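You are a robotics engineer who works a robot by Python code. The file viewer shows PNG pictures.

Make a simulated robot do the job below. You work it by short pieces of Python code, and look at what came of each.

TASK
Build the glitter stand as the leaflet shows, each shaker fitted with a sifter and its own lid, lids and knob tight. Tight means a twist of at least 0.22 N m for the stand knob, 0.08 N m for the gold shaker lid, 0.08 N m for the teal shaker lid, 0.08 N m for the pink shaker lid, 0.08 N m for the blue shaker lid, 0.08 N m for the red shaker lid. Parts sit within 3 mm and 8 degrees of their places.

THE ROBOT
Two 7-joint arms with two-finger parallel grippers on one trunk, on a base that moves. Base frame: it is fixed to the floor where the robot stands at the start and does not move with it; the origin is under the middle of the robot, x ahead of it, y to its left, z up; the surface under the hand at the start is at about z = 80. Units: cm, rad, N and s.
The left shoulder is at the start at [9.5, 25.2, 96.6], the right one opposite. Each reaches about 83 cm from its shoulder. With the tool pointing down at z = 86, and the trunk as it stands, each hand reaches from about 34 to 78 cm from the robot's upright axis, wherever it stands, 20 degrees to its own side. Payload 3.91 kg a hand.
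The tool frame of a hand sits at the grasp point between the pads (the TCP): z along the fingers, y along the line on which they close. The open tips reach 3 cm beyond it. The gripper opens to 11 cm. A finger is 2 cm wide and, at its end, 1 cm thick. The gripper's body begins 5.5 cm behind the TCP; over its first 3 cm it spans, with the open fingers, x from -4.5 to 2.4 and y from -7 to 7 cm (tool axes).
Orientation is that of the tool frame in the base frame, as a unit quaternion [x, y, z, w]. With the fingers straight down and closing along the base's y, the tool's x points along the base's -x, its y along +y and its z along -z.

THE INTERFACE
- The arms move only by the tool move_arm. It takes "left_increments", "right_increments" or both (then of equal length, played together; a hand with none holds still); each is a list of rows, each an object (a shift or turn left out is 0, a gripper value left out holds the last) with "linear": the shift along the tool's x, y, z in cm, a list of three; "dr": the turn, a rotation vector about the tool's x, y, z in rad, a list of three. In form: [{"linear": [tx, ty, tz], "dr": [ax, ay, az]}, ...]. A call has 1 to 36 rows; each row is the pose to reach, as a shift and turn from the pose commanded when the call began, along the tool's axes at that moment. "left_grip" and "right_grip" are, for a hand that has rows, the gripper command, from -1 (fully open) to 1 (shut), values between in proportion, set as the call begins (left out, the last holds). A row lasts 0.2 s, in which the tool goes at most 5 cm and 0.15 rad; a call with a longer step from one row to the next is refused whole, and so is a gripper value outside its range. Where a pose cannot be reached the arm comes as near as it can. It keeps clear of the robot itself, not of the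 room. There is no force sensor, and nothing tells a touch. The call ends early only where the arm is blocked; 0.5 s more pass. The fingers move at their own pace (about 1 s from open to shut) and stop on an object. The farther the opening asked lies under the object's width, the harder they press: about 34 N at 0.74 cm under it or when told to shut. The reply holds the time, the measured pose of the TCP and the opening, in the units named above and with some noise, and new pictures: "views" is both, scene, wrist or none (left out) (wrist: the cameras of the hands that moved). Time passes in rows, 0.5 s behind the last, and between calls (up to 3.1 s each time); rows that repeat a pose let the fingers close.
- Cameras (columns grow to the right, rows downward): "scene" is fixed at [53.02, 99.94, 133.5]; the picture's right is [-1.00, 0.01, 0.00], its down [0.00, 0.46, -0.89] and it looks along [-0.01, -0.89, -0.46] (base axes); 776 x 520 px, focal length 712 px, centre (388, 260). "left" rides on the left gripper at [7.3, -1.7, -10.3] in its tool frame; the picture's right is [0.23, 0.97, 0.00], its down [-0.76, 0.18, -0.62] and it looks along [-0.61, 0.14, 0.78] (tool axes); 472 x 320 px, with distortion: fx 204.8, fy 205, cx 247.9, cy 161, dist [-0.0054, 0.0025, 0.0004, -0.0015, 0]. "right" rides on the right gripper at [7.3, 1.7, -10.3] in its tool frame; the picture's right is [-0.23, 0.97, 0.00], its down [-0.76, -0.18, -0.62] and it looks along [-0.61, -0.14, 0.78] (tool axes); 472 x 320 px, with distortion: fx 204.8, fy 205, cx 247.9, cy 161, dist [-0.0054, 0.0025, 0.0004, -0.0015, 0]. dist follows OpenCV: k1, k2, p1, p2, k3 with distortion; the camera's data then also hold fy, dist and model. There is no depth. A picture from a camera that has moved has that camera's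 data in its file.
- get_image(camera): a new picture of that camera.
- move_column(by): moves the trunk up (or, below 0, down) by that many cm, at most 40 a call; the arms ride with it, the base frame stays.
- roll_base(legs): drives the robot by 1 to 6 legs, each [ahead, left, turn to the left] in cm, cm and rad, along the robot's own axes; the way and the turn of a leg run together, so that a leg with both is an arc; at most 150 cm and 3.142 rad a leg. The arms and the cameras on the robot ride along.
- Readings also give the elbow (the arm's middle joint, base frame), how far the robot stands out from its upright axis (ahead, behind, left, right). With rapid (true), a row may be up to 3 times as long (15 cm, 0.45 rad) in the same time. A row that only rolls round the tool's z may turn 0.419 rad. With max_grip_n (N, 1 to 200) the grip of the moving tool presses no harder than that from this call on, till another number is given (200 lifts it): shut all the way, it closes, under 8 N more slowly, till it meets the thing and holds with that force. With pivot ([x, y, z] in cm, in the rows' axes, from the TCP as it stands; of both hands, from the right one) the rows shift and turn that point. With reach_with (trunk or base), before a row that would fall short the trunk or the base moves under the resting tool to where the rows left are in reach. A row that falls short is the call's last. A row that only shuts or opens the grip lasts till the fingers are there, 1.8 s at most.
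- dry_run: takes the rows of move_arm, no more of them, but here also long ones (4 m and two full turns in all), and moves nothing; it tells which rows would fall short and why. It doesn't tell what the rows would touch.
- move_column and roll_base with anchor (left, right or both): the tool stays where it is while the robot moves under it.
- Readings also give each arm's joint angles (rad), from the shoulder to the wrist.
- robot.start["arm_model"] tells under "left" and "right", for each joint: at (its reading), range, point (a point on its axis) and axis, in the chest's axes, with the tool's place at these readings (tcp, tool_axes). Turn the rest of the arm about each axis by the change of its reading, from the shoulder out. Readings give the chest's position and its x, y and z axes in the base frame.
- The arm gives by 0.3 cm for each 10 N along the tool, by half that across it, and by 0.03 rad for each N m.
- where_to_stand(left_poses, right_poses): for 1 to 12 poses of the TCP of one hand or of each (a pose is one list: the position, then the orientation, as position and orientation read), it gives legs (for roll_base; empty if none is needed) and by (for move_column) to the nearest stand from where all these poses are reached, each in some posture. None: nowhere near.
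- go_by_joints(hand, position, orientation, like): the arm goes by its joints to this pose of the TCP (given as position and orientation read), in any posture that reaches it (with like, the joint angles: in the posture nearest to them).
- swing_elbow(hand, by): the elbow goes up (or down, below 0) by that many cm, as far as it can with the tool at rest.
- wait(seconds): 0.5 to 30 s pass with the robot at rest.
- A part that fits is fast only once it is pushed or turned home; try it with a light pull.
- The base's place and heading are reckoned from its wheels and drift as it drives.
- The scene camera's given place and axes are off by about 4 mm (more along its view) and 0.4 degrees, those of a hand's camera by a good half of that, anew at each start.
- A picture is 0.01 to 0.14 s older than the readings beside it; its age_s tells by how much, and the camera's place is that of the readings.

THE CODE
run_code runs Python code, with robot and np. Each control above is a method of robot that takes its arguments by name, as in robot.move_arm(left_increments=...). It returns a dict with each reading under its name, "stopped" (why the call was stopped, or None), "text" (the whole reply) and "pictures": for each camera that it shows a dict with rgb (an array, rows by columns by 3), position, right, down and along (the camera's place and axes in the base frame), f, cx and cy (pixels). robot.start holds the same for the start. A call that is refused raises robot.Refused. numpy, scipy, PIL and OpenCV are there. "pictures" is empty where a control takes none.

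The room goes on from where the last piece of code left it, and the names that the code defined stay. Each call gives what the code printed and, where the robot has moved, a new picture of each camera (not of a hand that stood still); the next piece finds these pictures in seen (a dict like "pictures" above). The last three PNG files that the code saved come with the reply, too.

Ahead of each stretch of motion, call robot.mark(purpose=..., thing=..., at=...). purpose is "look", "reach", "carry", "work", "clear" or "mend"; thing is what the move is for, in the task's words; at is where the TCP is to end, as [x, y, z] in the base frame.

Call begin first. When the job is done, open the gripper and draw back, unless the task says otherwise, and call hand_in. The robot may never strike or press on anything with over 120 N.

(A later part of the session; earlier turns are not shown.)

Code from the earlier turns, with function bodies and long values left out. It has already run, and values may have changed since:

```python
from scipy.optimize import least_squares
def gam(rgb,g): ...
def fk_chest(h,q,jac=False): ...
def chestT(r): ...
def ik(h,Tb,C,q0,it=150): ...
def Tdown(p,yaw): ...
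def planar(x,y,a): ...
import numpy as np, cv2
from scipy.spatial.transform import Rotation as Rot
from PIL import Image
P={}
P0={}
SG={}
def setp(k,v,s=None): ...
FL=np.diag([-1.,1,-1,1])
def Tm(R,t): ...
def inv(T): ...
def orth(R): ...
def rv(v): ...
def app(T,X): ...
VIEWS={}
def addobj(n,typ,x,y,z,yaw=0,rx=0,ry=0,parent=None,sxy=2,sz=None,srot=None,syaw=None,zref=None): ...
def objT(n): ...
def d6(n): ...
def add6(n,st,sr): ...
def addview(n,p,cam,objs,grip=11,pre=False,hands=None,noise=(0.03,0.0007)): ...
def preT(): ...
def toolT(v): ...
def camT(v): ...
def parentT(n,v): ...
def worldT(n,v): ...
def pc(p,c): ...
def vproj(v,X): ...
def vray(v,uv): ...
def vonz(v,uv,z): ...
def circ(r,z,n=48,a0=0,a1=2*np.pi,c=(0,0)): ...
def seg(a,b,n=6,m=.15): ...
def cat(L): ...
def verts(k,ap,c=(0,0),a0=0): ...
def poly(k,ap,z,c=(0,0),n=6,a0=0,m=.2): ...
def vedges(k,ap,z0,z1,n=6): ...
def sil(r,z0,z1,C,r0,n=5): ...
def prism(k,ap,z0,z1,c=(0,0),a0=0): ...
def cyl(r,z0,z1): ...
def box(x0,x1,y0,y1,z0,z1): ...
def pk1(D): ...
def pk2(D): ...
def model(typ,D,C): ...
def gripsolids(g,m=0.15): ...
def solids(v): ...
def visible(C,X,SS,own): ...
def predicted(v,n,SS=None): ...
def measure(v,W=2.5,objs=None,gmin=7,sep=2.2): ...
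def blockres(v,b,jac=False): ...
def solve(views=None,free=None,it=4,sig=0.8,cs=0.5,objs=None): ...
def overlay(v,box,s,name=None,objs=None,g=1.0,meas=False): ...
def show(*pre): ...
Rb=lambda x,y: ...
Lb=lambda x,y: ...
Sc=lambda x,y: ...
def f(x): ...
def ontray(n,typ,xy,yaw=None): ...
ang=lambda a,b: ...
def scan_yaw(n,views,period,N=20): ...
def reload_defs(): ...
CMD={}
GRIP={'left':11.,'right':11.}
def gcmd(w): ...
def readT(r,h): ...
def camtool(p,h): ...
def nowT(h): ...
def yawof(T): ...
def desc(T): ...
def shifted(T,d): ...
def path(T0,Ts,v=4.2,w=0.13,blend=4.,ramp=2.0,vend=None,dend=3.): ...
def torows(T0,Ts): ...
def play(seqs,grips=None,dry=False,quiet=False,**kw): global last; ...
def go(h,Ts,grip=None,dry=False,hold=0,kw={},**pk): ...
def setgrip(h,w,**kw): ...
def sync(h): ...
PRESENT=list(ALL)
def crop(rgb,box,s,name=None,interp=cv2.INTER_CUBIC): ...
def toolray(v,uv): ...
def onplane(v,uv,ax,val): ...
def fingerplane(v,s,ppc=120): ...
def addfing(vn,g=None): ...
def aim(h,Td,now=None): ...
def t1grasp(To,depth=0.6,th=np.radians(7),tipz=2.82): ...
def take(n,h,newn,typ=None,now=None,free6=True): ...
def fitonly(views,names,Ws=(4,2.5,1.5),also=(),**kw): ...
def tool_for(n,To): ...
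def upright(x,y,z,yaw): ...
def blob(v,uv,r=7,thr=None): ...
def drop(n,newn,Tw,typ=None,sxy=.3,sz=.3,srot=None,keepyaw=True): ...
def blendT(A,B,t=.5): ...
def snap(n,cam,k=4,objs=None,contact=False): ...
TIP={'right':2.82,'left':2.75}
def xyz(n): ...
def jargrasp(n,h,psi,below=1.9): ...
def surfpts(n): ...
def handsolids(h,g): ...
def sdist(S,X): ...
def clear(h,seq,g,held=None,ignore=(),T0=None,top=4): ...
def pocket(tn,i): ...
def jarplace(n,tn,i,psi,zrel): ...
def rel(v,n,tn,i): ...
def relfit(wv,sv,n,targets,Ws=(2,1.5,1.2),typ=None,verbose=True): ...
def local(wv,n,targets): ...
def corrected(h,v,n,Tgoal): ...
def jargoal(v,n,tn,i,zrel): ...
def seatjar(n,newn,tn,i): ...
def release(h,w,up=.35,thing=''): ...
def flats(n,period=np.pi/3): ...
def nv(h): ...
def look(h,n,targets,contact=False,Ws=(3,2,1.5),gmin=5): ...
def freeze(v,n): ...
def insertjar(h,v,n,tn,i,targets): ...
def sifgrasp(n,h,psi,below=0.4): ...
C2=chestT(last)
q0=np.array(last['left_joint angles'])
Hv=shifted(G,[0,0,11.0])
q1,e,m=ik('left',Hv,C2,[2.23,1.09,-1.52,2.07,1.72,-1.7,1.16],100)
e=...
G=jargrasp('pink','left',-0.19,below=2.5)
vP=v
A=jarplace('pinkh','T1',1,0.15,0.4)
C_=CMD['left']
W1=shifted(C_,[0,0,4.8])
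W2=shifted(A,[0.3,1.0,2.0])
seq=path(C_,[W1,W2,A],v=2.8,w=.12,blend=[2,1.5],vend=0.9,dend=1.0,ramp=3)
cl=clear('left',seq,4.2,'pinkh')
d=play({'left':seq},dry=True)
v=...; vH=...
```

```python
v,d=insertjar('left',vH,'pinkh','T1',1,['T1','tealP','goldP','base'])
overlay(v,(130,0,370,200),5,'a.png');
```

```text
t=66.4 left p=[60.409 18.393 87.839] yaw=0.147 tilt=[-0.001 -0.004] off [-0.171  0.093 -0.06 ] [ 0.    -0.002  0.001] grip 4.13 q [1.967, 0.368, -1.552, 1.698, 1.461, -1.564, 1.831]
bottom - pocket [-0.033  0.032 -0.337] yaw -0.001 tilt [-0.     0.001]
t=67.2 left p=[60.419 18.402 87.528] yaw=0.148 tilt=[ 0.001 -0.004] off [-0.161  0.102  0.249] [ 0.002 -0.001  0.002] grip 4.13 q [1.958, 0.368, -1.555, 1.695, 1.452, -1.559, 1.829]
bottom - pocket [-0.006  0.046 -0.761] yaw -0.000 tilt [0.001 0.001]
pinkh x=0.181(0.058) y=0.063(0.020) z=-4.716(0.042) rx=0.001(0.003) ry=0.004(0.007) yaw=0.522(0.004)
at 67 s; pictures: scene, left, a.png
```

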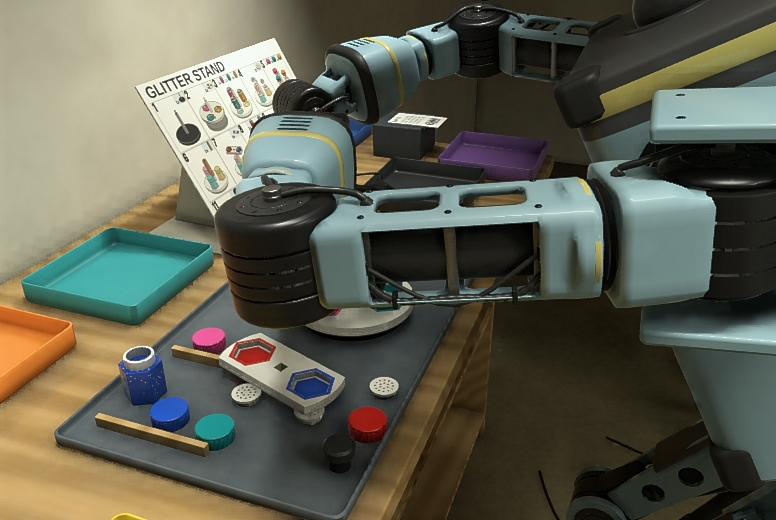

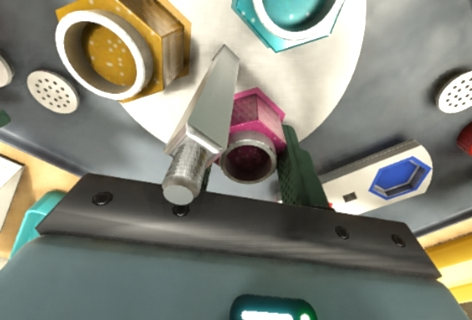

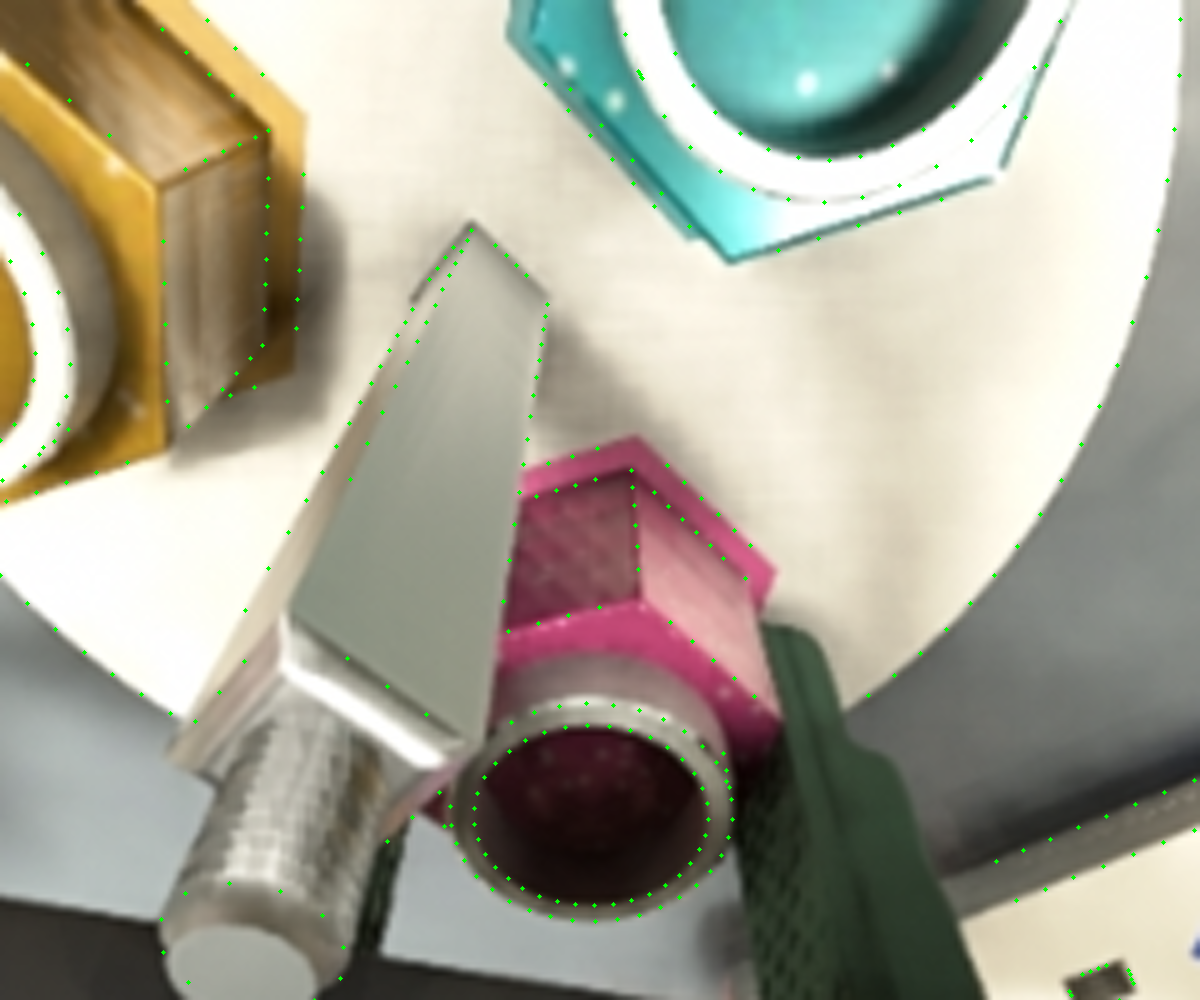

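```python
seatjar('pinkh','pinkP','T1',1)
s=VIEWS['S0']; ims=[]
def ring(im,v,box,sc,c,r,z,col):
    uv=vproj(v,circ(r,z,40,c=c[:2])[0])
    for u in uv: cv2.circle(im,(int((u[0]+.5-box[0])*sc),int((u[1]+.5-box[1])*sc)),1,col,-1)
for n in('sif3','sif4'):
    u=vproj(s,xyz(n)+[0,0,.6])[0]; b=(int(u[0])-20,int(u[1])-17,int(u[0])+20,int(u[1])+17); im=crop(gam(s['p']['rgb'],.7),b,17,None,cv2.INTER_LANCZOS4); im2=im.copy()
    t=P['tray']; ring(im2,s,b,17,xyz(n),1.7,t+1.0,(0,255,0)); ring(im2,s,b,17,xyz(n),1.7,t+.8,(255,0,0)); ring(im2,s,b,17,xyz(n),1.35,t,(0,0,255)); ims.append(np.vstack([im,im2]))
Image.fromarray(np.hstack(ims)).save('a.png')
a=VIEWS['R16']; crop(gam(a['p']['rgb'],.7),(432,200,472,250),20,'b.png');
```

```text
at 67 s; pictures: a.png, b.png
```

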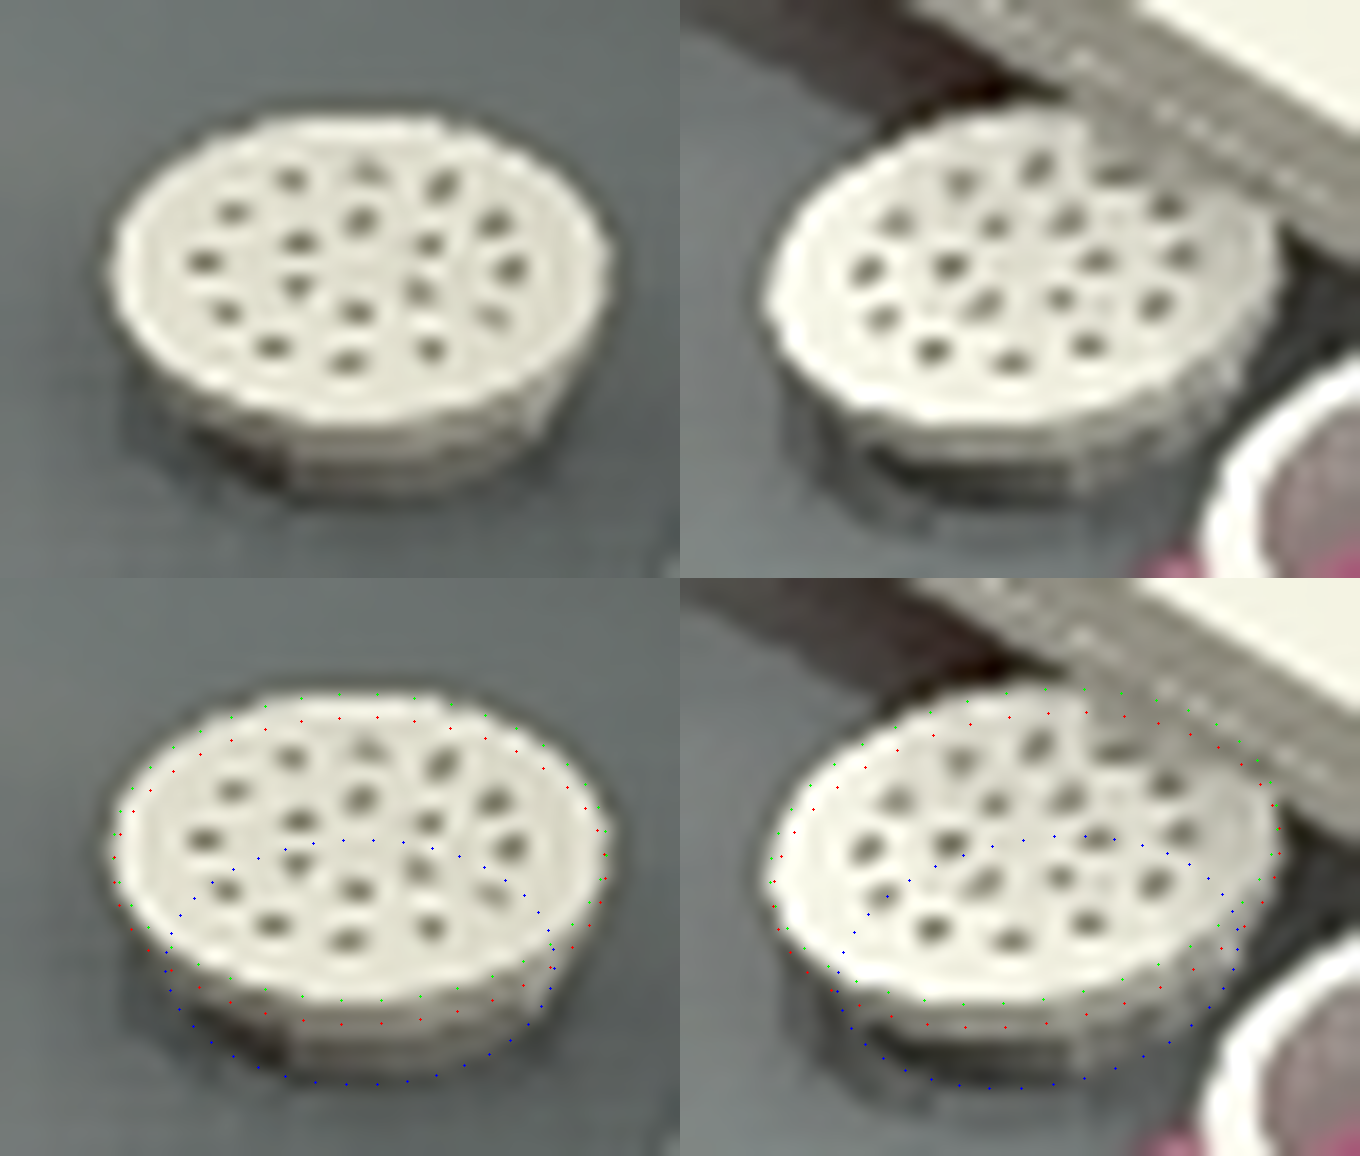

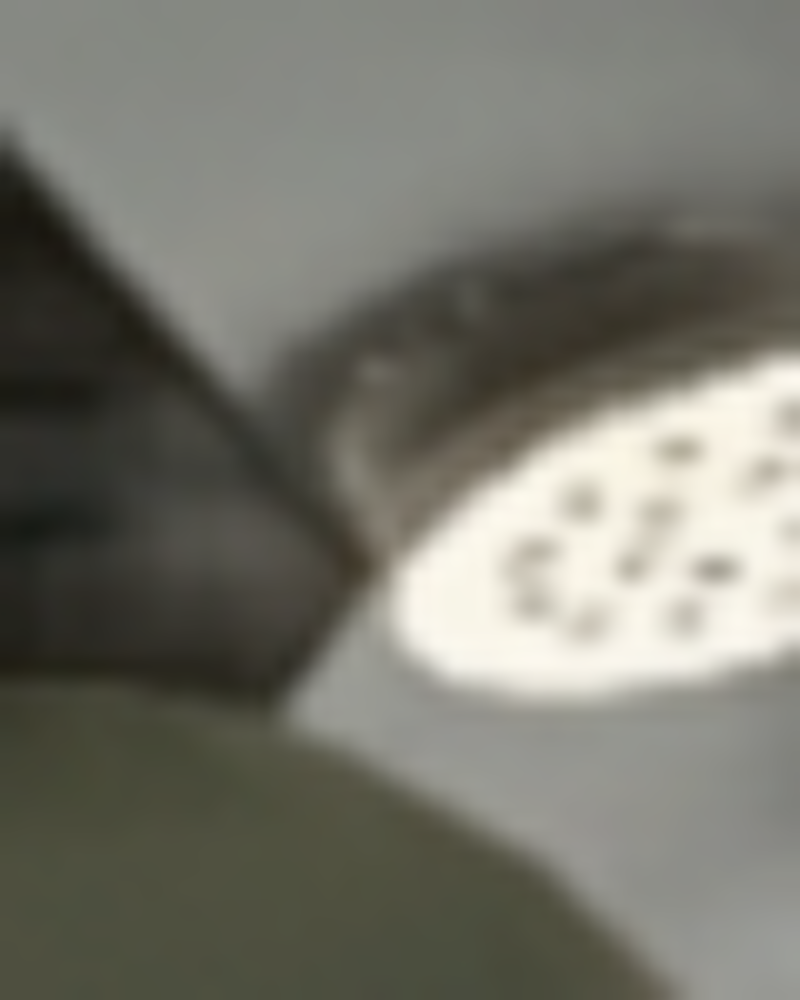

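```python
OFF={'left':np.array([-.15,.0,-.02]),'right':np.array([0,-.04,-.02])}   # where the arm settles against its aim
def cmdfor(h,T): return shifted(T,-OFF[h])
def handpts(h,g):
    X=[]
    for nm,(A,b) in handsolids(h,g):
        hi=b[:3];lo=-b[3:]; G_=np.stack(np.meshgrid(*[np.linspace(l,u,max(2,int((u-l)/2)+1)) for l,u in zip(lo,hi)]),-1).reshape(-1,3); X.append(G_)
    return np.vstack(X)
def handgap(seqs,g=6):
    n=max(len(s) for s in seqs.values()); S={h:list(seqs.get(h,[CMD[h]])) for h in('left','right')}; S={h:s+[s[-1]]*(n-len(s)) for h,s in S.items()}
    XL=handpts('left',g); SR=handsolids('right',g)
    return round(min(sdist(s,app(inv(b)@a,XL)).min() for a,b in zip(S['left'],S['right']) for _,s in SR),1)
GL=cmdfor('left',sifgrasp('sif3','left',-0.36)); GR=cmdfor('right',sifgrasp('sif2','right',-1.15)); C_=shifted(CMD['left'],[0,0,.3])
sl=path(C_,[shifted(C_,[0,0,5.8]),shifted(GL,[.5,-1,8]),shifted(GL,[0,0,3]),GL],v=3.6,blend=[2.0,3,1],vend=1.0,dend=1.5)
sr=path(CMD['right'],[GR],v=.8)
cl=clear('left',sl,5.6,T0=C_); print(cl,handgap({'left':sl,'right':sr}))
if cl[0][0]>0.55:
    release('left',5.6,up=.3,thing='pink shaker')
    robot.mark(purpose='reach',thing='sifters',at=GL[:3,3].round(1).tolist())
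    play({'left':sl,'right':sr})
    vl=look('left',None,None); vr=look('right',None,None); solve(); show('v'+vl['n'],'v'+vr['n'],'sif2','sif3','pinkP','goldP','tealP')
    for v,n in((vl,'sif3'),(vr,'sif2')): print(n,'in hand frame',desc(inv(toolT(v)@FL)@objT(n)@FL))
    Image.fromarray(np.hstack([overlay(v,(170,50,320,190),5) for v in(vl,vr)])).save('a.png')
```

```text
[(0.65, 'pinkP', 'tip', 0), (0.83, 'redL', 'tip', 11), (0.84, 'base', 'rail', 0), (1.05, 'sif3', 'tip', 11)] 3.2
opened 5.62
t=70.6 left p=[52.771 33.45  84.15 ] yaw=-0.362 tilt=[-0.004  0.005] off [-0.028 -0.012 -0.006] [-0.004  0.005 -0.002] grip 5.62 q [1.864, 0.813, -1.609, 2.295, 1.332, -1.52, 1.484]
t=70.6 right p=[64.072 -1.075 84.179] yaw=-1.150 tilt=[0.004 0.001] off [-0.048  0.012 -0.047] [0.004 0.001 0.   ] grip 5.63 q [2.105, 0.346, -1.855, 1.292, -1.468, 1.311, -1.417]
vL109 t0=0.082(0.027) r0=-0.001(0.001) t1=0.055(0.027) r1=0.000(0.001) t2=0.033(0.026) r2=0.000(0.001)
vR110 t0=-0.065(0.026) r0=-0.000(0.001) t1=0.017(0.025) r1=0.000(0.001) t2=-0.045(0.034) r2=-0.000(0.001)
sif2 x=64.102(0.025) y=-1.128(0.026)
sif3 x=52.630(0.031) y=33.442(0.031)
pinkP x=60.629(0.000) y=18.346(0.000) z=82.781(0.000) yaw=2.764(0.000)
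goldP x=57.587(0.023) y=10.631(0.023) z=82.805(0.051) yaw=2.775(0.004)
tealP x=52.420(0.023) y=17.098(0.023) z=82.786(0.051) yaw=2.760(0.006)
sif3 in hand frame p=[-0.045 -0.105 -3.347] yaw=0.362 tilt=[ 0.005 -0.003]
sif2 in hand frame p=[-0.001 -0.029 -3.467] yaw=1.150 tilt=[-0.001 -0.004]
at 71 s; pictures: scene, right, left, a.png
```

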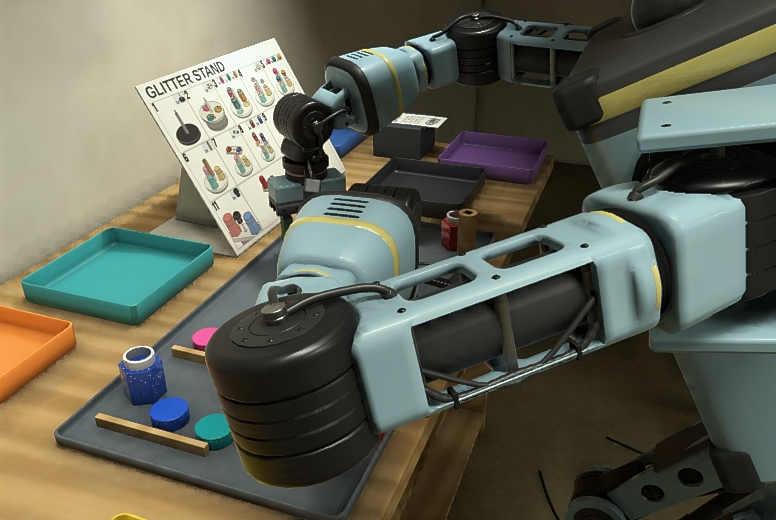

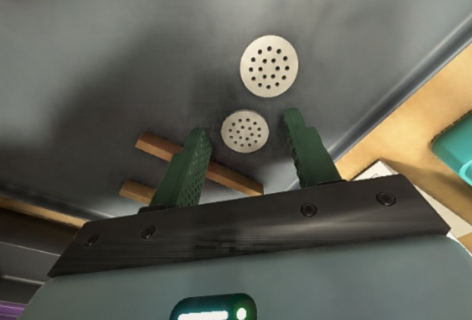

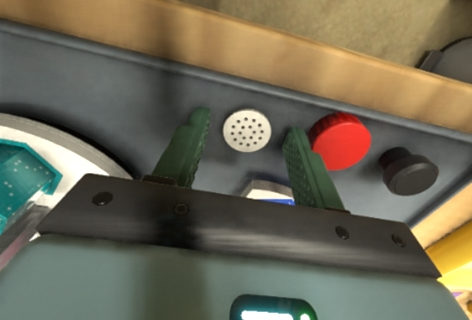

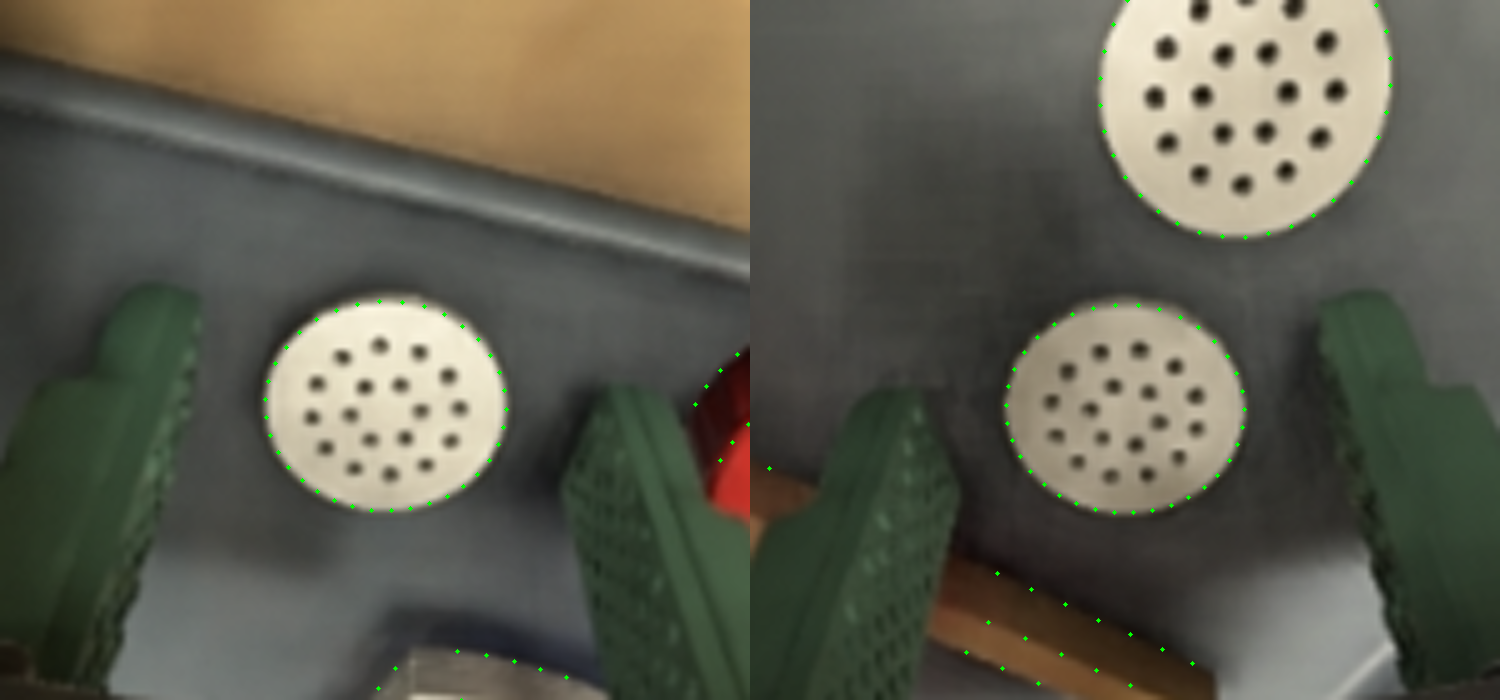

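```python
def holes(v,T,z):
    """middle of the sifter's hole pattern on the plane z of frame T (the sifter's own frame), in that frame"""
    ppc=40;n=int(3.2*ppc); ii,jj=np.mgrid[0:n,0:n]; X=np.stack([(jj+.5)/ppc-1.6,(ii+.5)/ppc-1.6,np.full(ii.shape,z)],-1).reshape(-1,3)
    uv=vproj(v,app(T,X)).reshape(n,n,2).astype(np.float32); g=cv2.remap(v['img'].mean(2),uv[...,0],uv[...,1],cv2.INTER_CUBIC)
    bg=cv2.morphologyEx(g,cv2.MORPH_CLOSE,cv2.getStructuringElement(cv2.MORPH_ELLIPSE,(17,17))); d=np.clip(1-g/np.maximum(bg,1),0,1)
    m,lab,st,ce=cv2.connectedComponentsWithStats((d>.25).astype(np.uint8)); pts=[]
    for k in range(1,m):
        if 15<st[k,4]<160 and max(st[k,2],st[k,3])<18:
            w=(d-.2)*(lab==k); pts.append([(w*X[:,0].reshape(n,n)).sum()/w.sum(),(w*X[:,1].reshape(n,n)).sum()/w.sum()])
    pts=np.array(pts); pts=pts[np.hypot(*pts.T)<1.4]; c=np.median(pts,0)*0
    for it in range(3):
        outer=np.hypot(*(pts-c).T)>.8
        s=least_squares(lambda x:np.hypot(*(pts-x[:2]).T)-np.where(outer,x[2],x[3]),[*c,1.05,.55],loss='soft_l1',f_scale=.02); c=s.x[:2]
    return c,s.x[2:],len(pts),float(np.std(s.fun))
for v,n in((vl,'sif3'),(vr,'sif2')): print(n,holes(v,objT(n),P['s.h']))
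play({h:[CMD[h]] for h in('left','right')},{'left':2.85,'right':2.85})
take('sif2','right','sif2h',now=toolT(vr)); take('sif3','left','sif3h',now=toolT(vl))
def levelprior(n,y=None):
    setp(n+'.rx',0,.004); setp(n+'.ry',0,.01); SG[n+'.z']=.04
    if y is not None: setp(n+'.y',y,.1)
levelprior('sif2h',-.015); levelprior('sif3h',.05)
def over(n,jar,zrel,psi):
    """tool pose that holds the round part n with its origin zrel above the jar's neck top"""
    c=xyz(jar)+[0,0,P['j.h']+zrel]; return tool_for(n,upright(*c,psi+P[n+'.yaw']))
A=cmdfor('right',over('sif2h','goldP',0.45,-0.9)); C_=CMD['right']
seq=path(C_,[shifted(C_,[0,0,9.6]),shifted(A,[0,0,1.6]),A],v=3.0,blend=[4,1.0],vend=0.9,dend=1.0,ramp=2.5)
cl=clear('right',seq,3.4,'sif2h'); print(cl,handgap({'right':seq}))
if cl[0][0]>0.3 and cl[1][0]>0.6 and GRIP['right']>3.1:
    robot.mark(purpose='carry',thing='sifter for the gold shaker',at=(A[:3,3]-[0,0,1.15]).round(1).tolist())
    play({'right':seq})
    v=look('right','sif2h',['T1','tealP','pinkP','goldP','base']); vH=v; show('v'+v['n'],'sif2h'); print(holes(v,worldT('sif2h',v),P['s.h']),worldT('sif2h',v)[:3,3]-xyz('goldP')-[0,0,P['j.h']])
    overlay(v,(150,20,350,200),6,'a.png')
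```

```text
sif3 (array([-0.008, -0.001]), array([1.053, 0.5  ]), 18, 0.0036129413201246917)
sif2 (array([-0.004,  0.006]), array([1.055, 0.503]), 18, 0.005298993421302132)
t=71.7 left p=[52.761 33.449 84.14 ] yaw=-0.362 tilt=[-0.004  0.005] off [-0.038 -0.014 -0.016] [-0.004  0.005 -0.002] grip 3.21 q [1.864, 0.813, -1.609, 2.297, 1.332, -1.52, 1.484]
t=71.7 right p=[64.083 -1.064 84.178] yaw=-1.150 tilt=[0.004 0.001] off [-0.038  0.023 -0.048] [0.004 0.001 0.   ] grip 3.25 q [2.105, 0.346, -1.855, 1.292, -1.468, 1.311, -1.417]
[(0.47, 'goldP', 'held', 11), (1.12, 'sif1', 'held', 0), (1.78, 'bat3', 'tip', 0), (2.24, 'base', 'fing', 11)] 5.5
t=74.4 right p=[57.512 10.681 92.465] yaw=-0.900 tilt=[ 0.005 -0.   ] off [-0.087  0.001  0.114] [ 0.005 -0.     0.   ] grip 3.25 q [2.25, 0.288, -1.77, 1.653, -1.415, 1.405, -1.258]
vR111 t0=-0.055(0.008) r0=0.001(0.001) t1=-0.003(0.007) r1=0.000(0.001) t2=0.040(0.017) r2=0.002(0.001)
sif2h x=-0.034(0.031) y=-0.002(0.029) z=-3.461(0.038) rx=-0.000(0.004) ry=-0.004(0.009)
(array([ 0.001, -0.036]), array([1.056, 0.499]), 18, 0.007237800964886163) [-0.035  0.048  0.511]
at 74 s; pictures: scene, right, left, a.png
```

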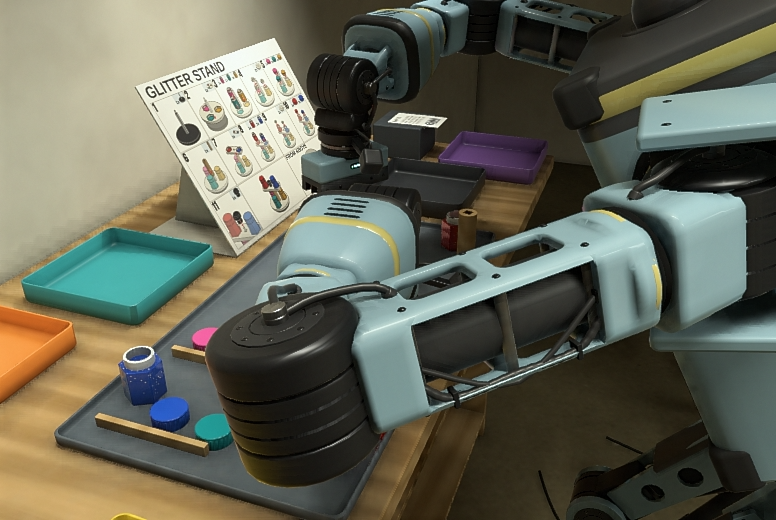

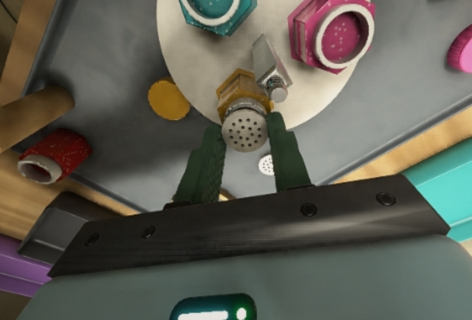

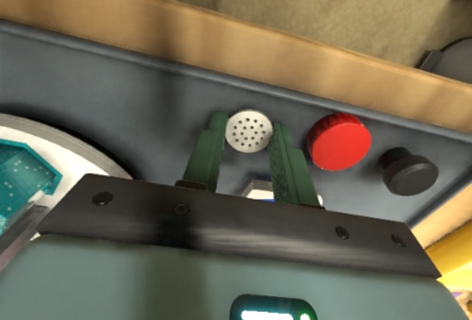

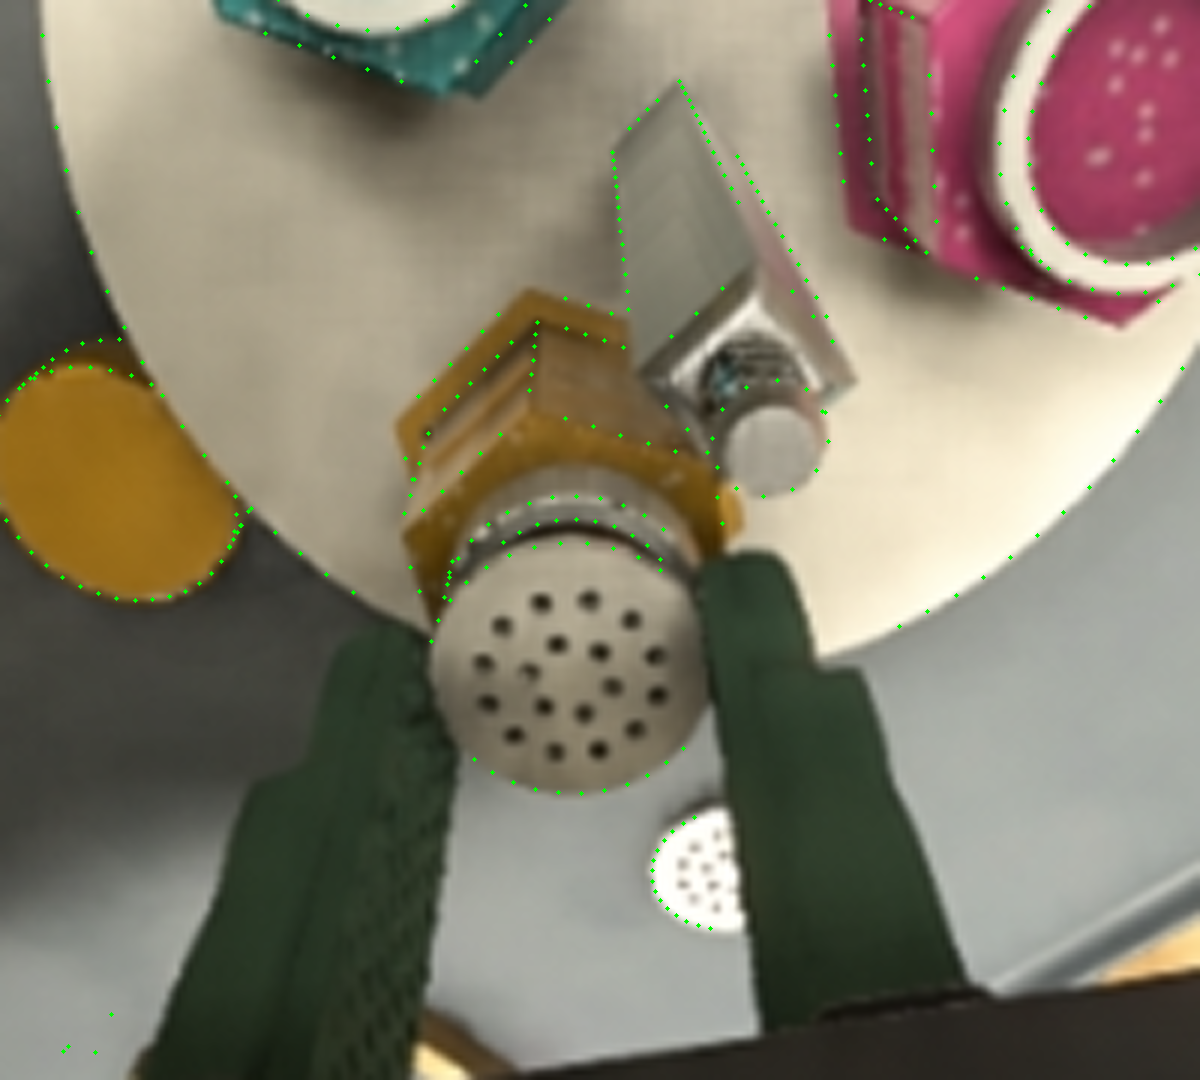

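```python
def holefix(v,n):
    T=worldT(n,v); c,r,k,sd=holes(v,T,P['s.h'])
    if k>=12 and sd<.03:
        d=objT(n)[:3,:3]@np.array([c[0],c[1],0])
        for a,x in zip('xyz',d): P[n+'.'+a]+=x
    else: print('holes?',c,r,k,sd)
    return r
def relneck(v,n,jar):
    T=worldT(n,v); d=T[:3,3]-xyz(jar)-[0,0,P['j.h']]; print(n,'- neck top',d.round(3),'tilt',np.array([-T[1,2],T[0,2]]).round(3)); return d
def neckgoal(v,n,jar,zrel):
    T=worldT(n,v); return upright(*(xyz(jar)+[0,0,P['j.h']+zrel]),np.arctan2(T[1,0],T[0,0]))
holefix(vH,'sif2h'); relneck(vH,'sif2h','goldP')
A=corrected('right',vH,'sif2h',neckgoal(vH,'sif2h','goldP',-0.95))
play({'right':[shifted(A,[0,0,z]) for z in(1.3,1.05,.8,.55,.3,.1,0)]})
v=look('right','sif2h',['T1','tealP','pinkP','goldP','base'],True); show('sif2h'); print(holefix(v,'sif2h')); relneck(v,'sif2h','goldP'); print(desc(toolT(v)),desc(CMD['right']))
overlay(v,(190,60,300,180),10,'a.png');
```

```text
sif2h - neck top [-0.025  0.014  0.511] tilt [ 0.002 -0.002]
t=76.0 right p=[57.709 10.698 91.29 ] yaw=-0.900 tilt=[ 0.005 -0.001] off [0.078 0.025 0.399] [ 0.007 -0.003  0.   ] grip 3.25 q [2.246, 0.281, -1.798, 1.648, -1.421, 1.379, -1.26]
sif2h x=0.004(0.028) y=-0.023(0.028) z=-3.472(0.038) rx=-0.000(0.004) ry=0.001(0.009)
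[1.059 0.502]
sif2h - neck top [ 0.051  0.001 -0.589] tilt [0.005 0.001]
p=[57.649 10.629 91.296] yaw=-0.901 tilt=[ 0.004 -0.   ] p=[57.631 10.672 90.89 ] yaw=-0.900 tilt=[-0.002  0.002]
at 76 s; pictures: scene, right, a.png
```

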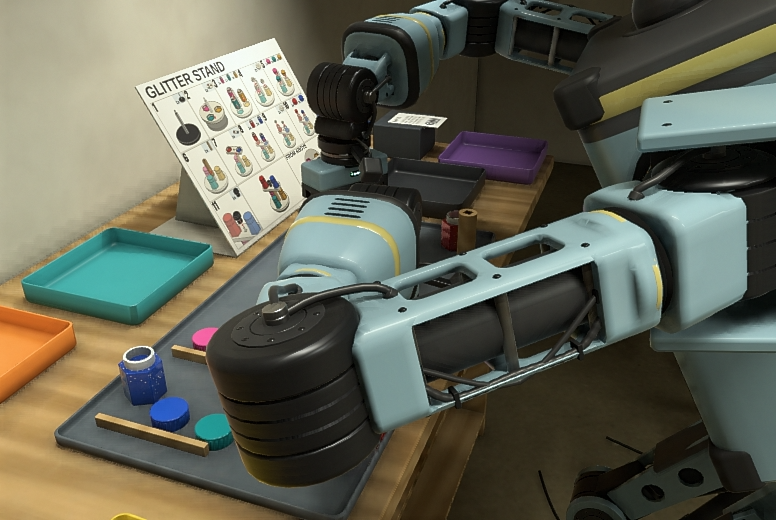

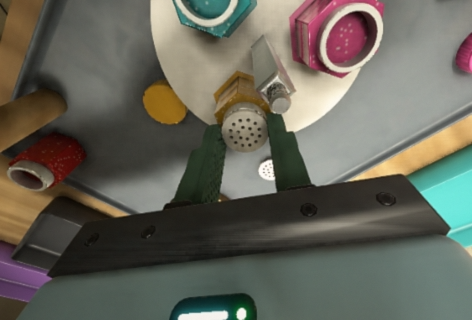

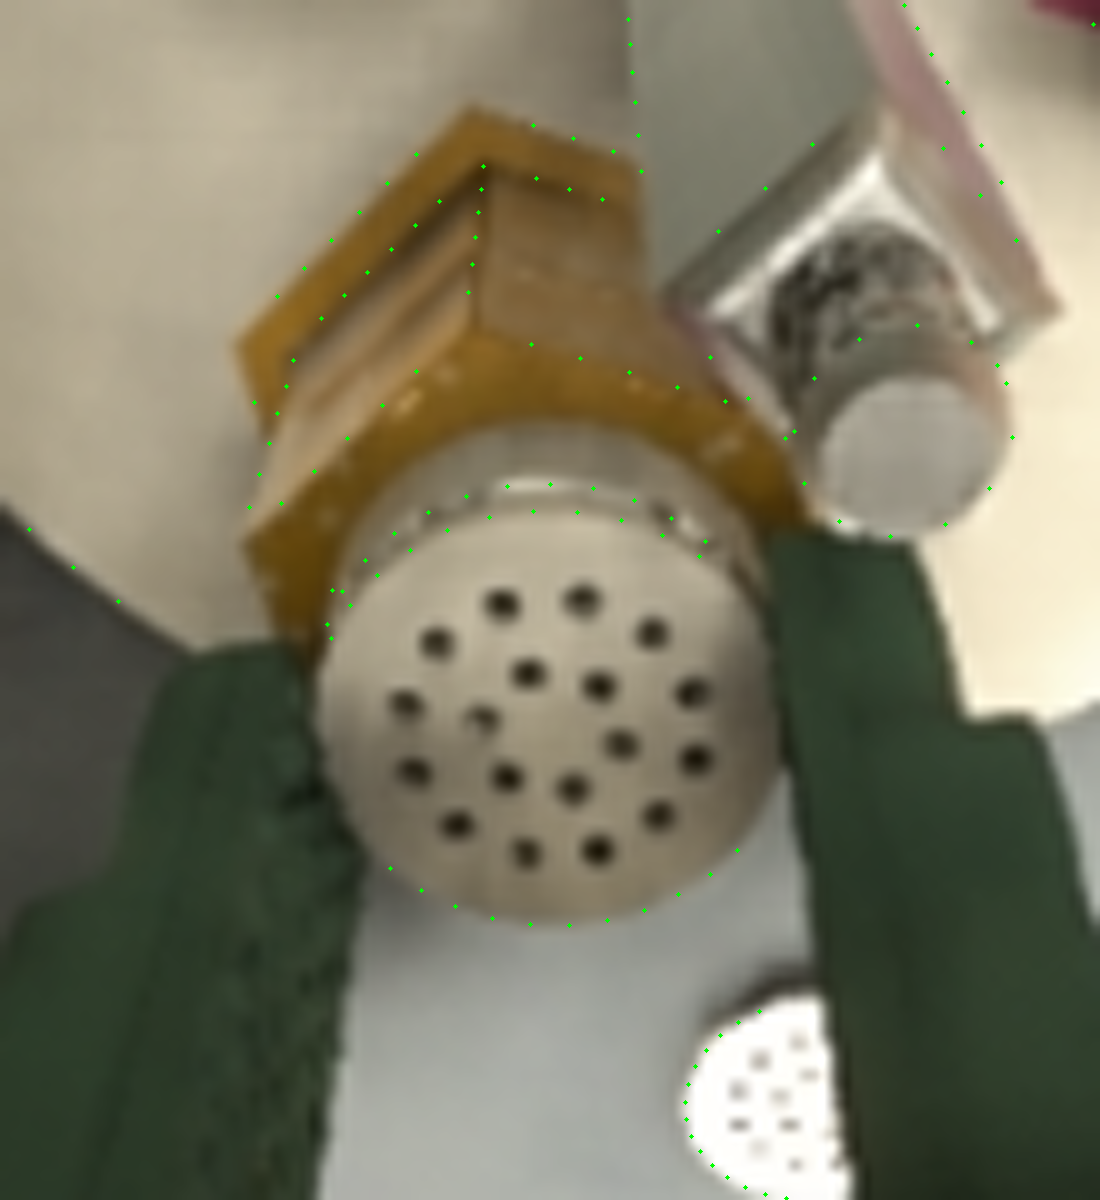

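```python
drop('sif2h','sifG',worldT('sif2h',v),sxy=.03,sz=.2)
P['sifG.x']=P0['sifG.x']=P['goldP.x']; P['sifG.y']=P0['sifG.y']=P['goldP.y']
C_=CMD['right']; robot.mark(purpose='work',thing='sifter on the gold shaker (press home)',at=C_[:3,3].round(1).tolist())
play({'right':[shifted(C_,[0,0,z]) for z in(.3,.4,.8,1.25)]},{'right':4.4})
def sifheight(v,n,jar):
    """height of a placed sifter's top over the neck, from where its hole pattern is seen"""
    zs=[]
    T=upright(*(xyz(jar)+[0,0,P['j.h']+.3-P['s.h']]),0); c,r,k,sd=holes(v,T,P['s.h']); C=camT(v)[:3,3]-app(T,[0,0,P['s.h']]); u=-C[:2]/np.linalg.norm(C[:2])
    h=.3+(c@u)*C[2]/np.linalg.norm(C[:2]); print('top over neck %.3f  sideways %.3f  radii'%(h,np.cross(u,c)),r.round(3),k,round(sd,3)); return h
def lookat(h,targets,contact=False):
    v=look(h,None,None,contact); solve([v['n']],free=lambda k:k.startswith('v'+v['n']+'.'),objs=targets); return v
LOW=['T1','tealP','pinkP','goldP','base']
v=lookat('right',LOW); sifheight(v,'sifG','goldP'); print(desc(toolT(v)))
crop(v['p']['rgb'],(190,60,300,180),10,'a.png');
```

```text
t=77.1 right p=[57.722 10.73  92.189] yaw=-0.898 tilt=[ 0.004 -0.002] off [0.09  0.058 0.048] [ 0.006 -0.004  0.002] grip 4.45 q [2.258, 0.284, -1.787, 1.651, -1.408, 1.393, -1.262]
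top over neck 0.310  sideways 0.014  radii [1.051 0.497] 18 0.006
p=[57.647 10.594 92.141] yaw=-0.900 tilt=[ 0.003 -0.001]
at 77 s; pictures: scene, right, a.png
```

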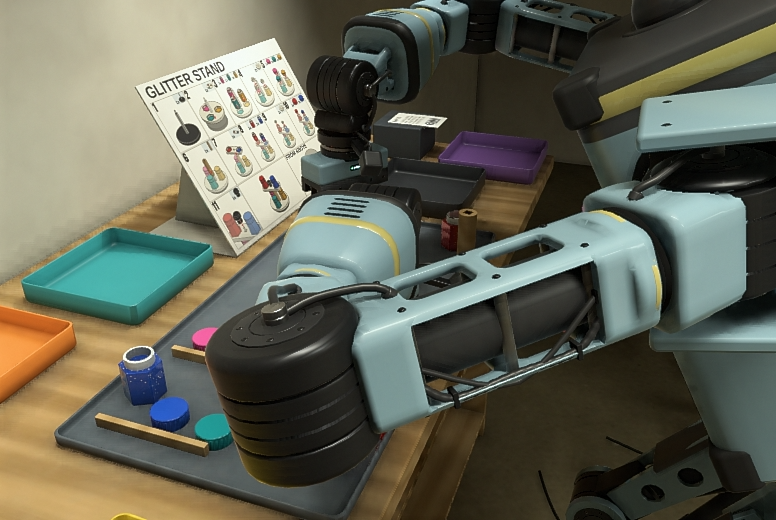

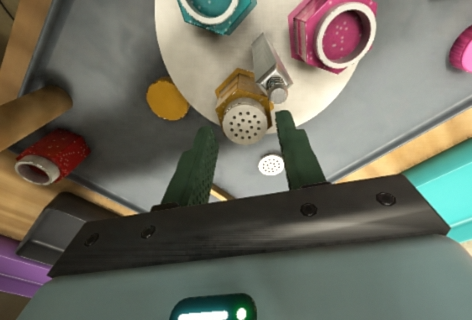

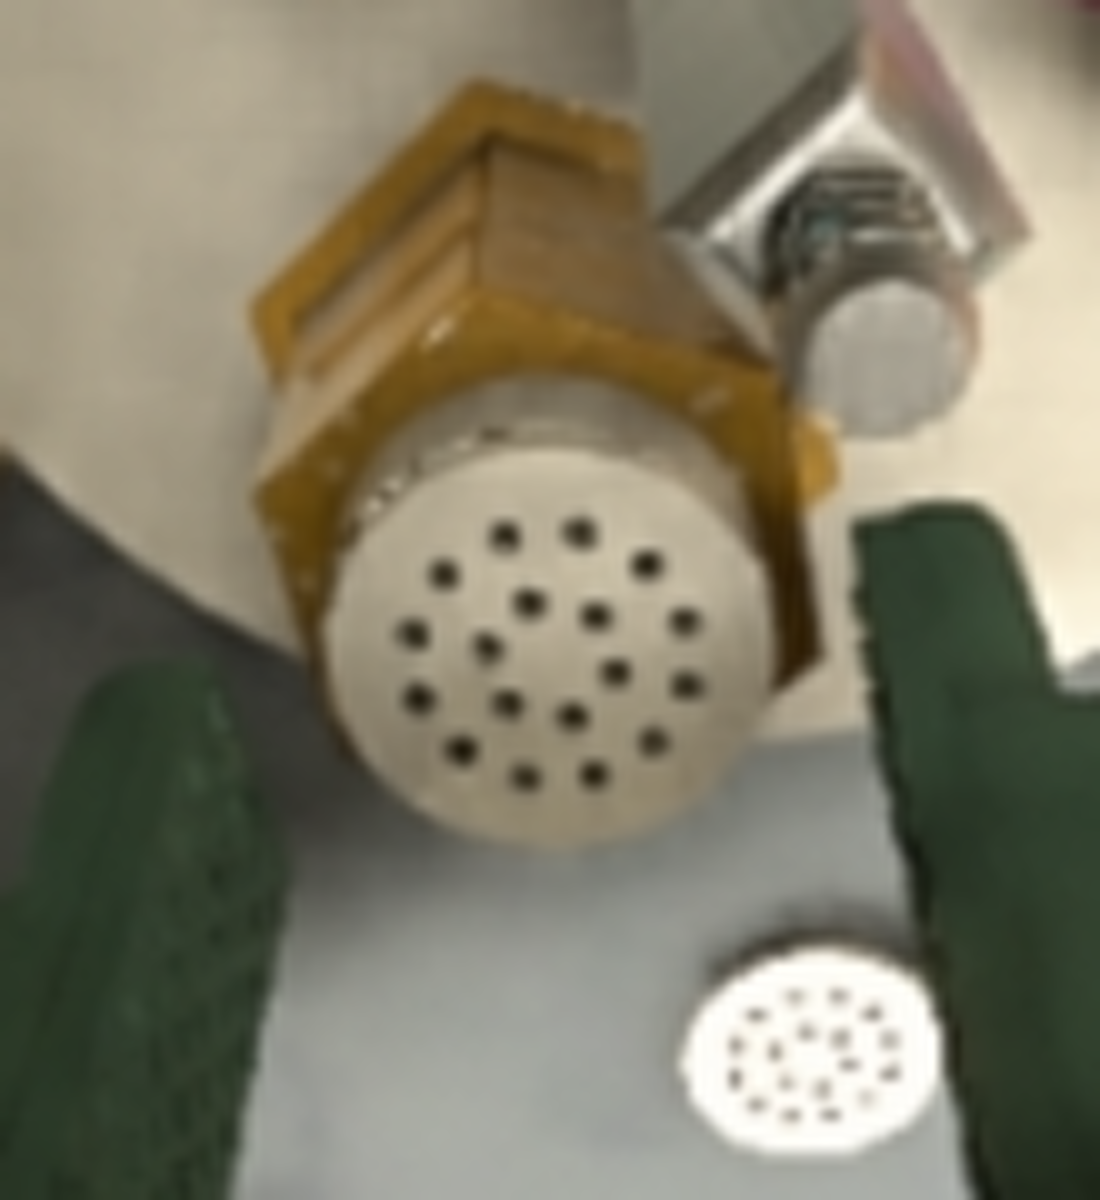

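```python
def presssif(h,v,jar,n,extra=0.5):
    T=toolT(v); d=xyz(jar)+[0,0,P['j.h']+.3+TIP[h]+.05]-T[:3,3]; C_=CMD[h]
    play({h:[C_]},{h:1.0},quiet=True)
    if GRIP[h]>1.4: print('grip',GRIP[h]); return v
    A=shifted(C_,d); play({h:[shifted(A,[0,0,z]) for z in(.15,-.2,-extra,-extra)]})
    v=lookat(h,[o for o in PRESENT if o in LOW+['T2','redP','blueP']],True); print('tool',desc(toolT(v)),'TCP over neck top %.3f'%(toolT(v)[2,3]-xyz(jar)[2]-P['j.h']))
    return v
v=presssif('right',v,'goldP','sifG')
crop(v['p']['rgb'],(190,60,300,180),8,'a.png');
```

```text
t=78.8 right p=[57.473 10.684 91.576] yaw=-0.901 tilt=[ 0.002 -0.003] off [-0.098 -0.025  0.493] [ 0.004 -0.005 -0.001] grip 1.0 q [2.248, 0.283, -1.792, 1.653, -1.422, 1.384, -1.257]
tool p=[57.584 10.641 91.585] yaw=-0.902 tilt=[ 0.002 -0.003] TCP over neck top 3.171
at 79 s; pictures: scene, right, a.png
```

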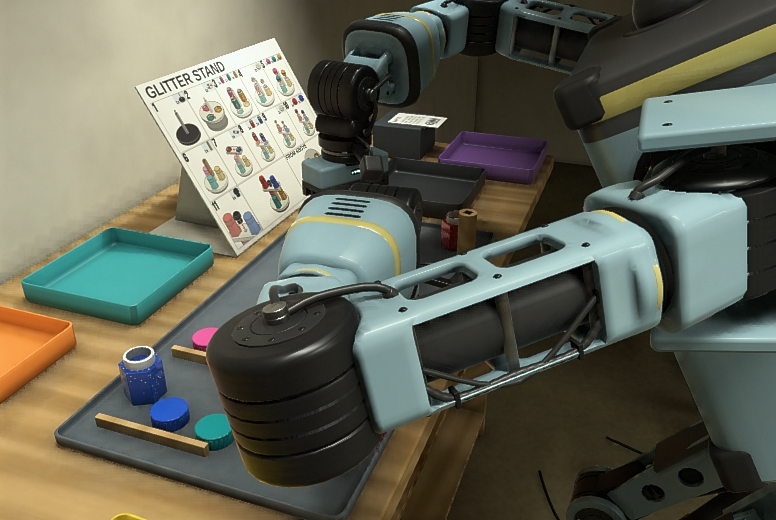

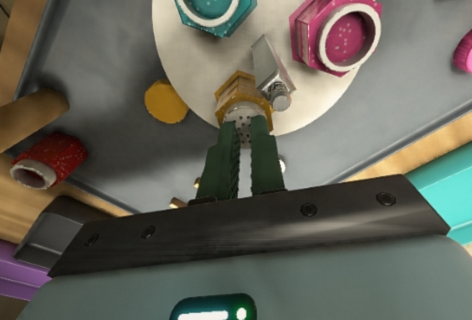

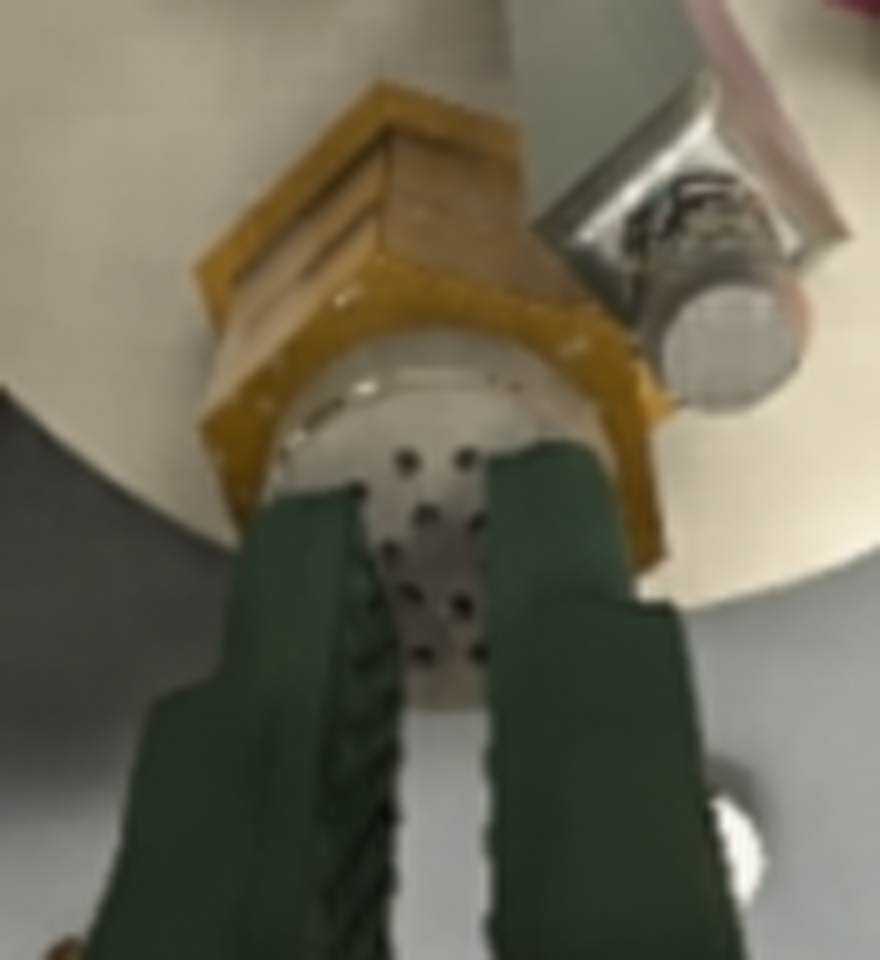

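```python
TIP['right']=2.87
def seatsif(n,jar):
    for a,x in zip('xyz',xyz(jar)+[0,0,P['j.h']+.3-P['s.h']]): setp(n+'.'+a,x,.04)
seatsif('sifG','goldP')
GR=cmdfor('right',sifgrasp('sif1','right',-0.75,.38)); C_=CMD['right']
sr=path(C_,[shifted(C_,[0,0,2.4]),shifted(GR,[0,0,9.3]),shifted(GR,[0,0,3]),GR],v=3.2,blend=[1.2,4,1],vend=1.0,dend=1.5)
A=cmdfor('left',over('sif3h','pinkP',0.45,0.1)); C_=CMD['left']
sl=path(C_,[shifted(C_,[0,0,9.8]),shifted(A,[0,0.5,1.7]),A],v=3.0,blend=[4,1.0],vend=0.9,dend=1.0,ramp=2.5)
cr=clear('right',sr[2:],5.6,T0=sr[1]); cl=clear('left',sl,3.4,'sif3h'); hg=handgap({'left':sl,'right':sr}); print(cr,cl,hg,len(sr),len(sl))
if cl[0][0]>0.3 and cl[1][0]>0.6 and cr[0][0]>.6 and hg>1.5:
    robot.mark(purpose='carry',thing='sifter for the pink shaker',at=(A[:3,3]-[0,0,1.15]).round(1).tolist())
    play({'left':sl,'right':sr},{'right':5.6})
    vr=look('right',None,None); solve(); print('sif1 in hand frame',desc(inv(toolT(vr)@FL)@objT('sif1')@FL))
    vH=v=look('left','sif3h',LOW); show('v'+v['n'],'sif3h'); print(holefix(v,'sif3h')); relneck(v,'sif3h','pinkP'); sifheight(v,'sifG','goldP')
    overlay(v,(100,0,350,200),5,'a.png')
```

```text
[(1.07, 'sif1', 'tip', 7), (2.27, 'sifG', 'tip', 0), (2.54, 'goldP', 'tip', 0), (3.12, 'base', 'cam', 7)] [(0.47, 'pinkP', 'held', 12), (1.89, 'redL', 'tip', 0), (2.0, 'base', 'fing', 9), (2.92, 't2', 'held', 0)] 0.3 10 13
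at 79 s; pictures: none, as the robot has not moved
```

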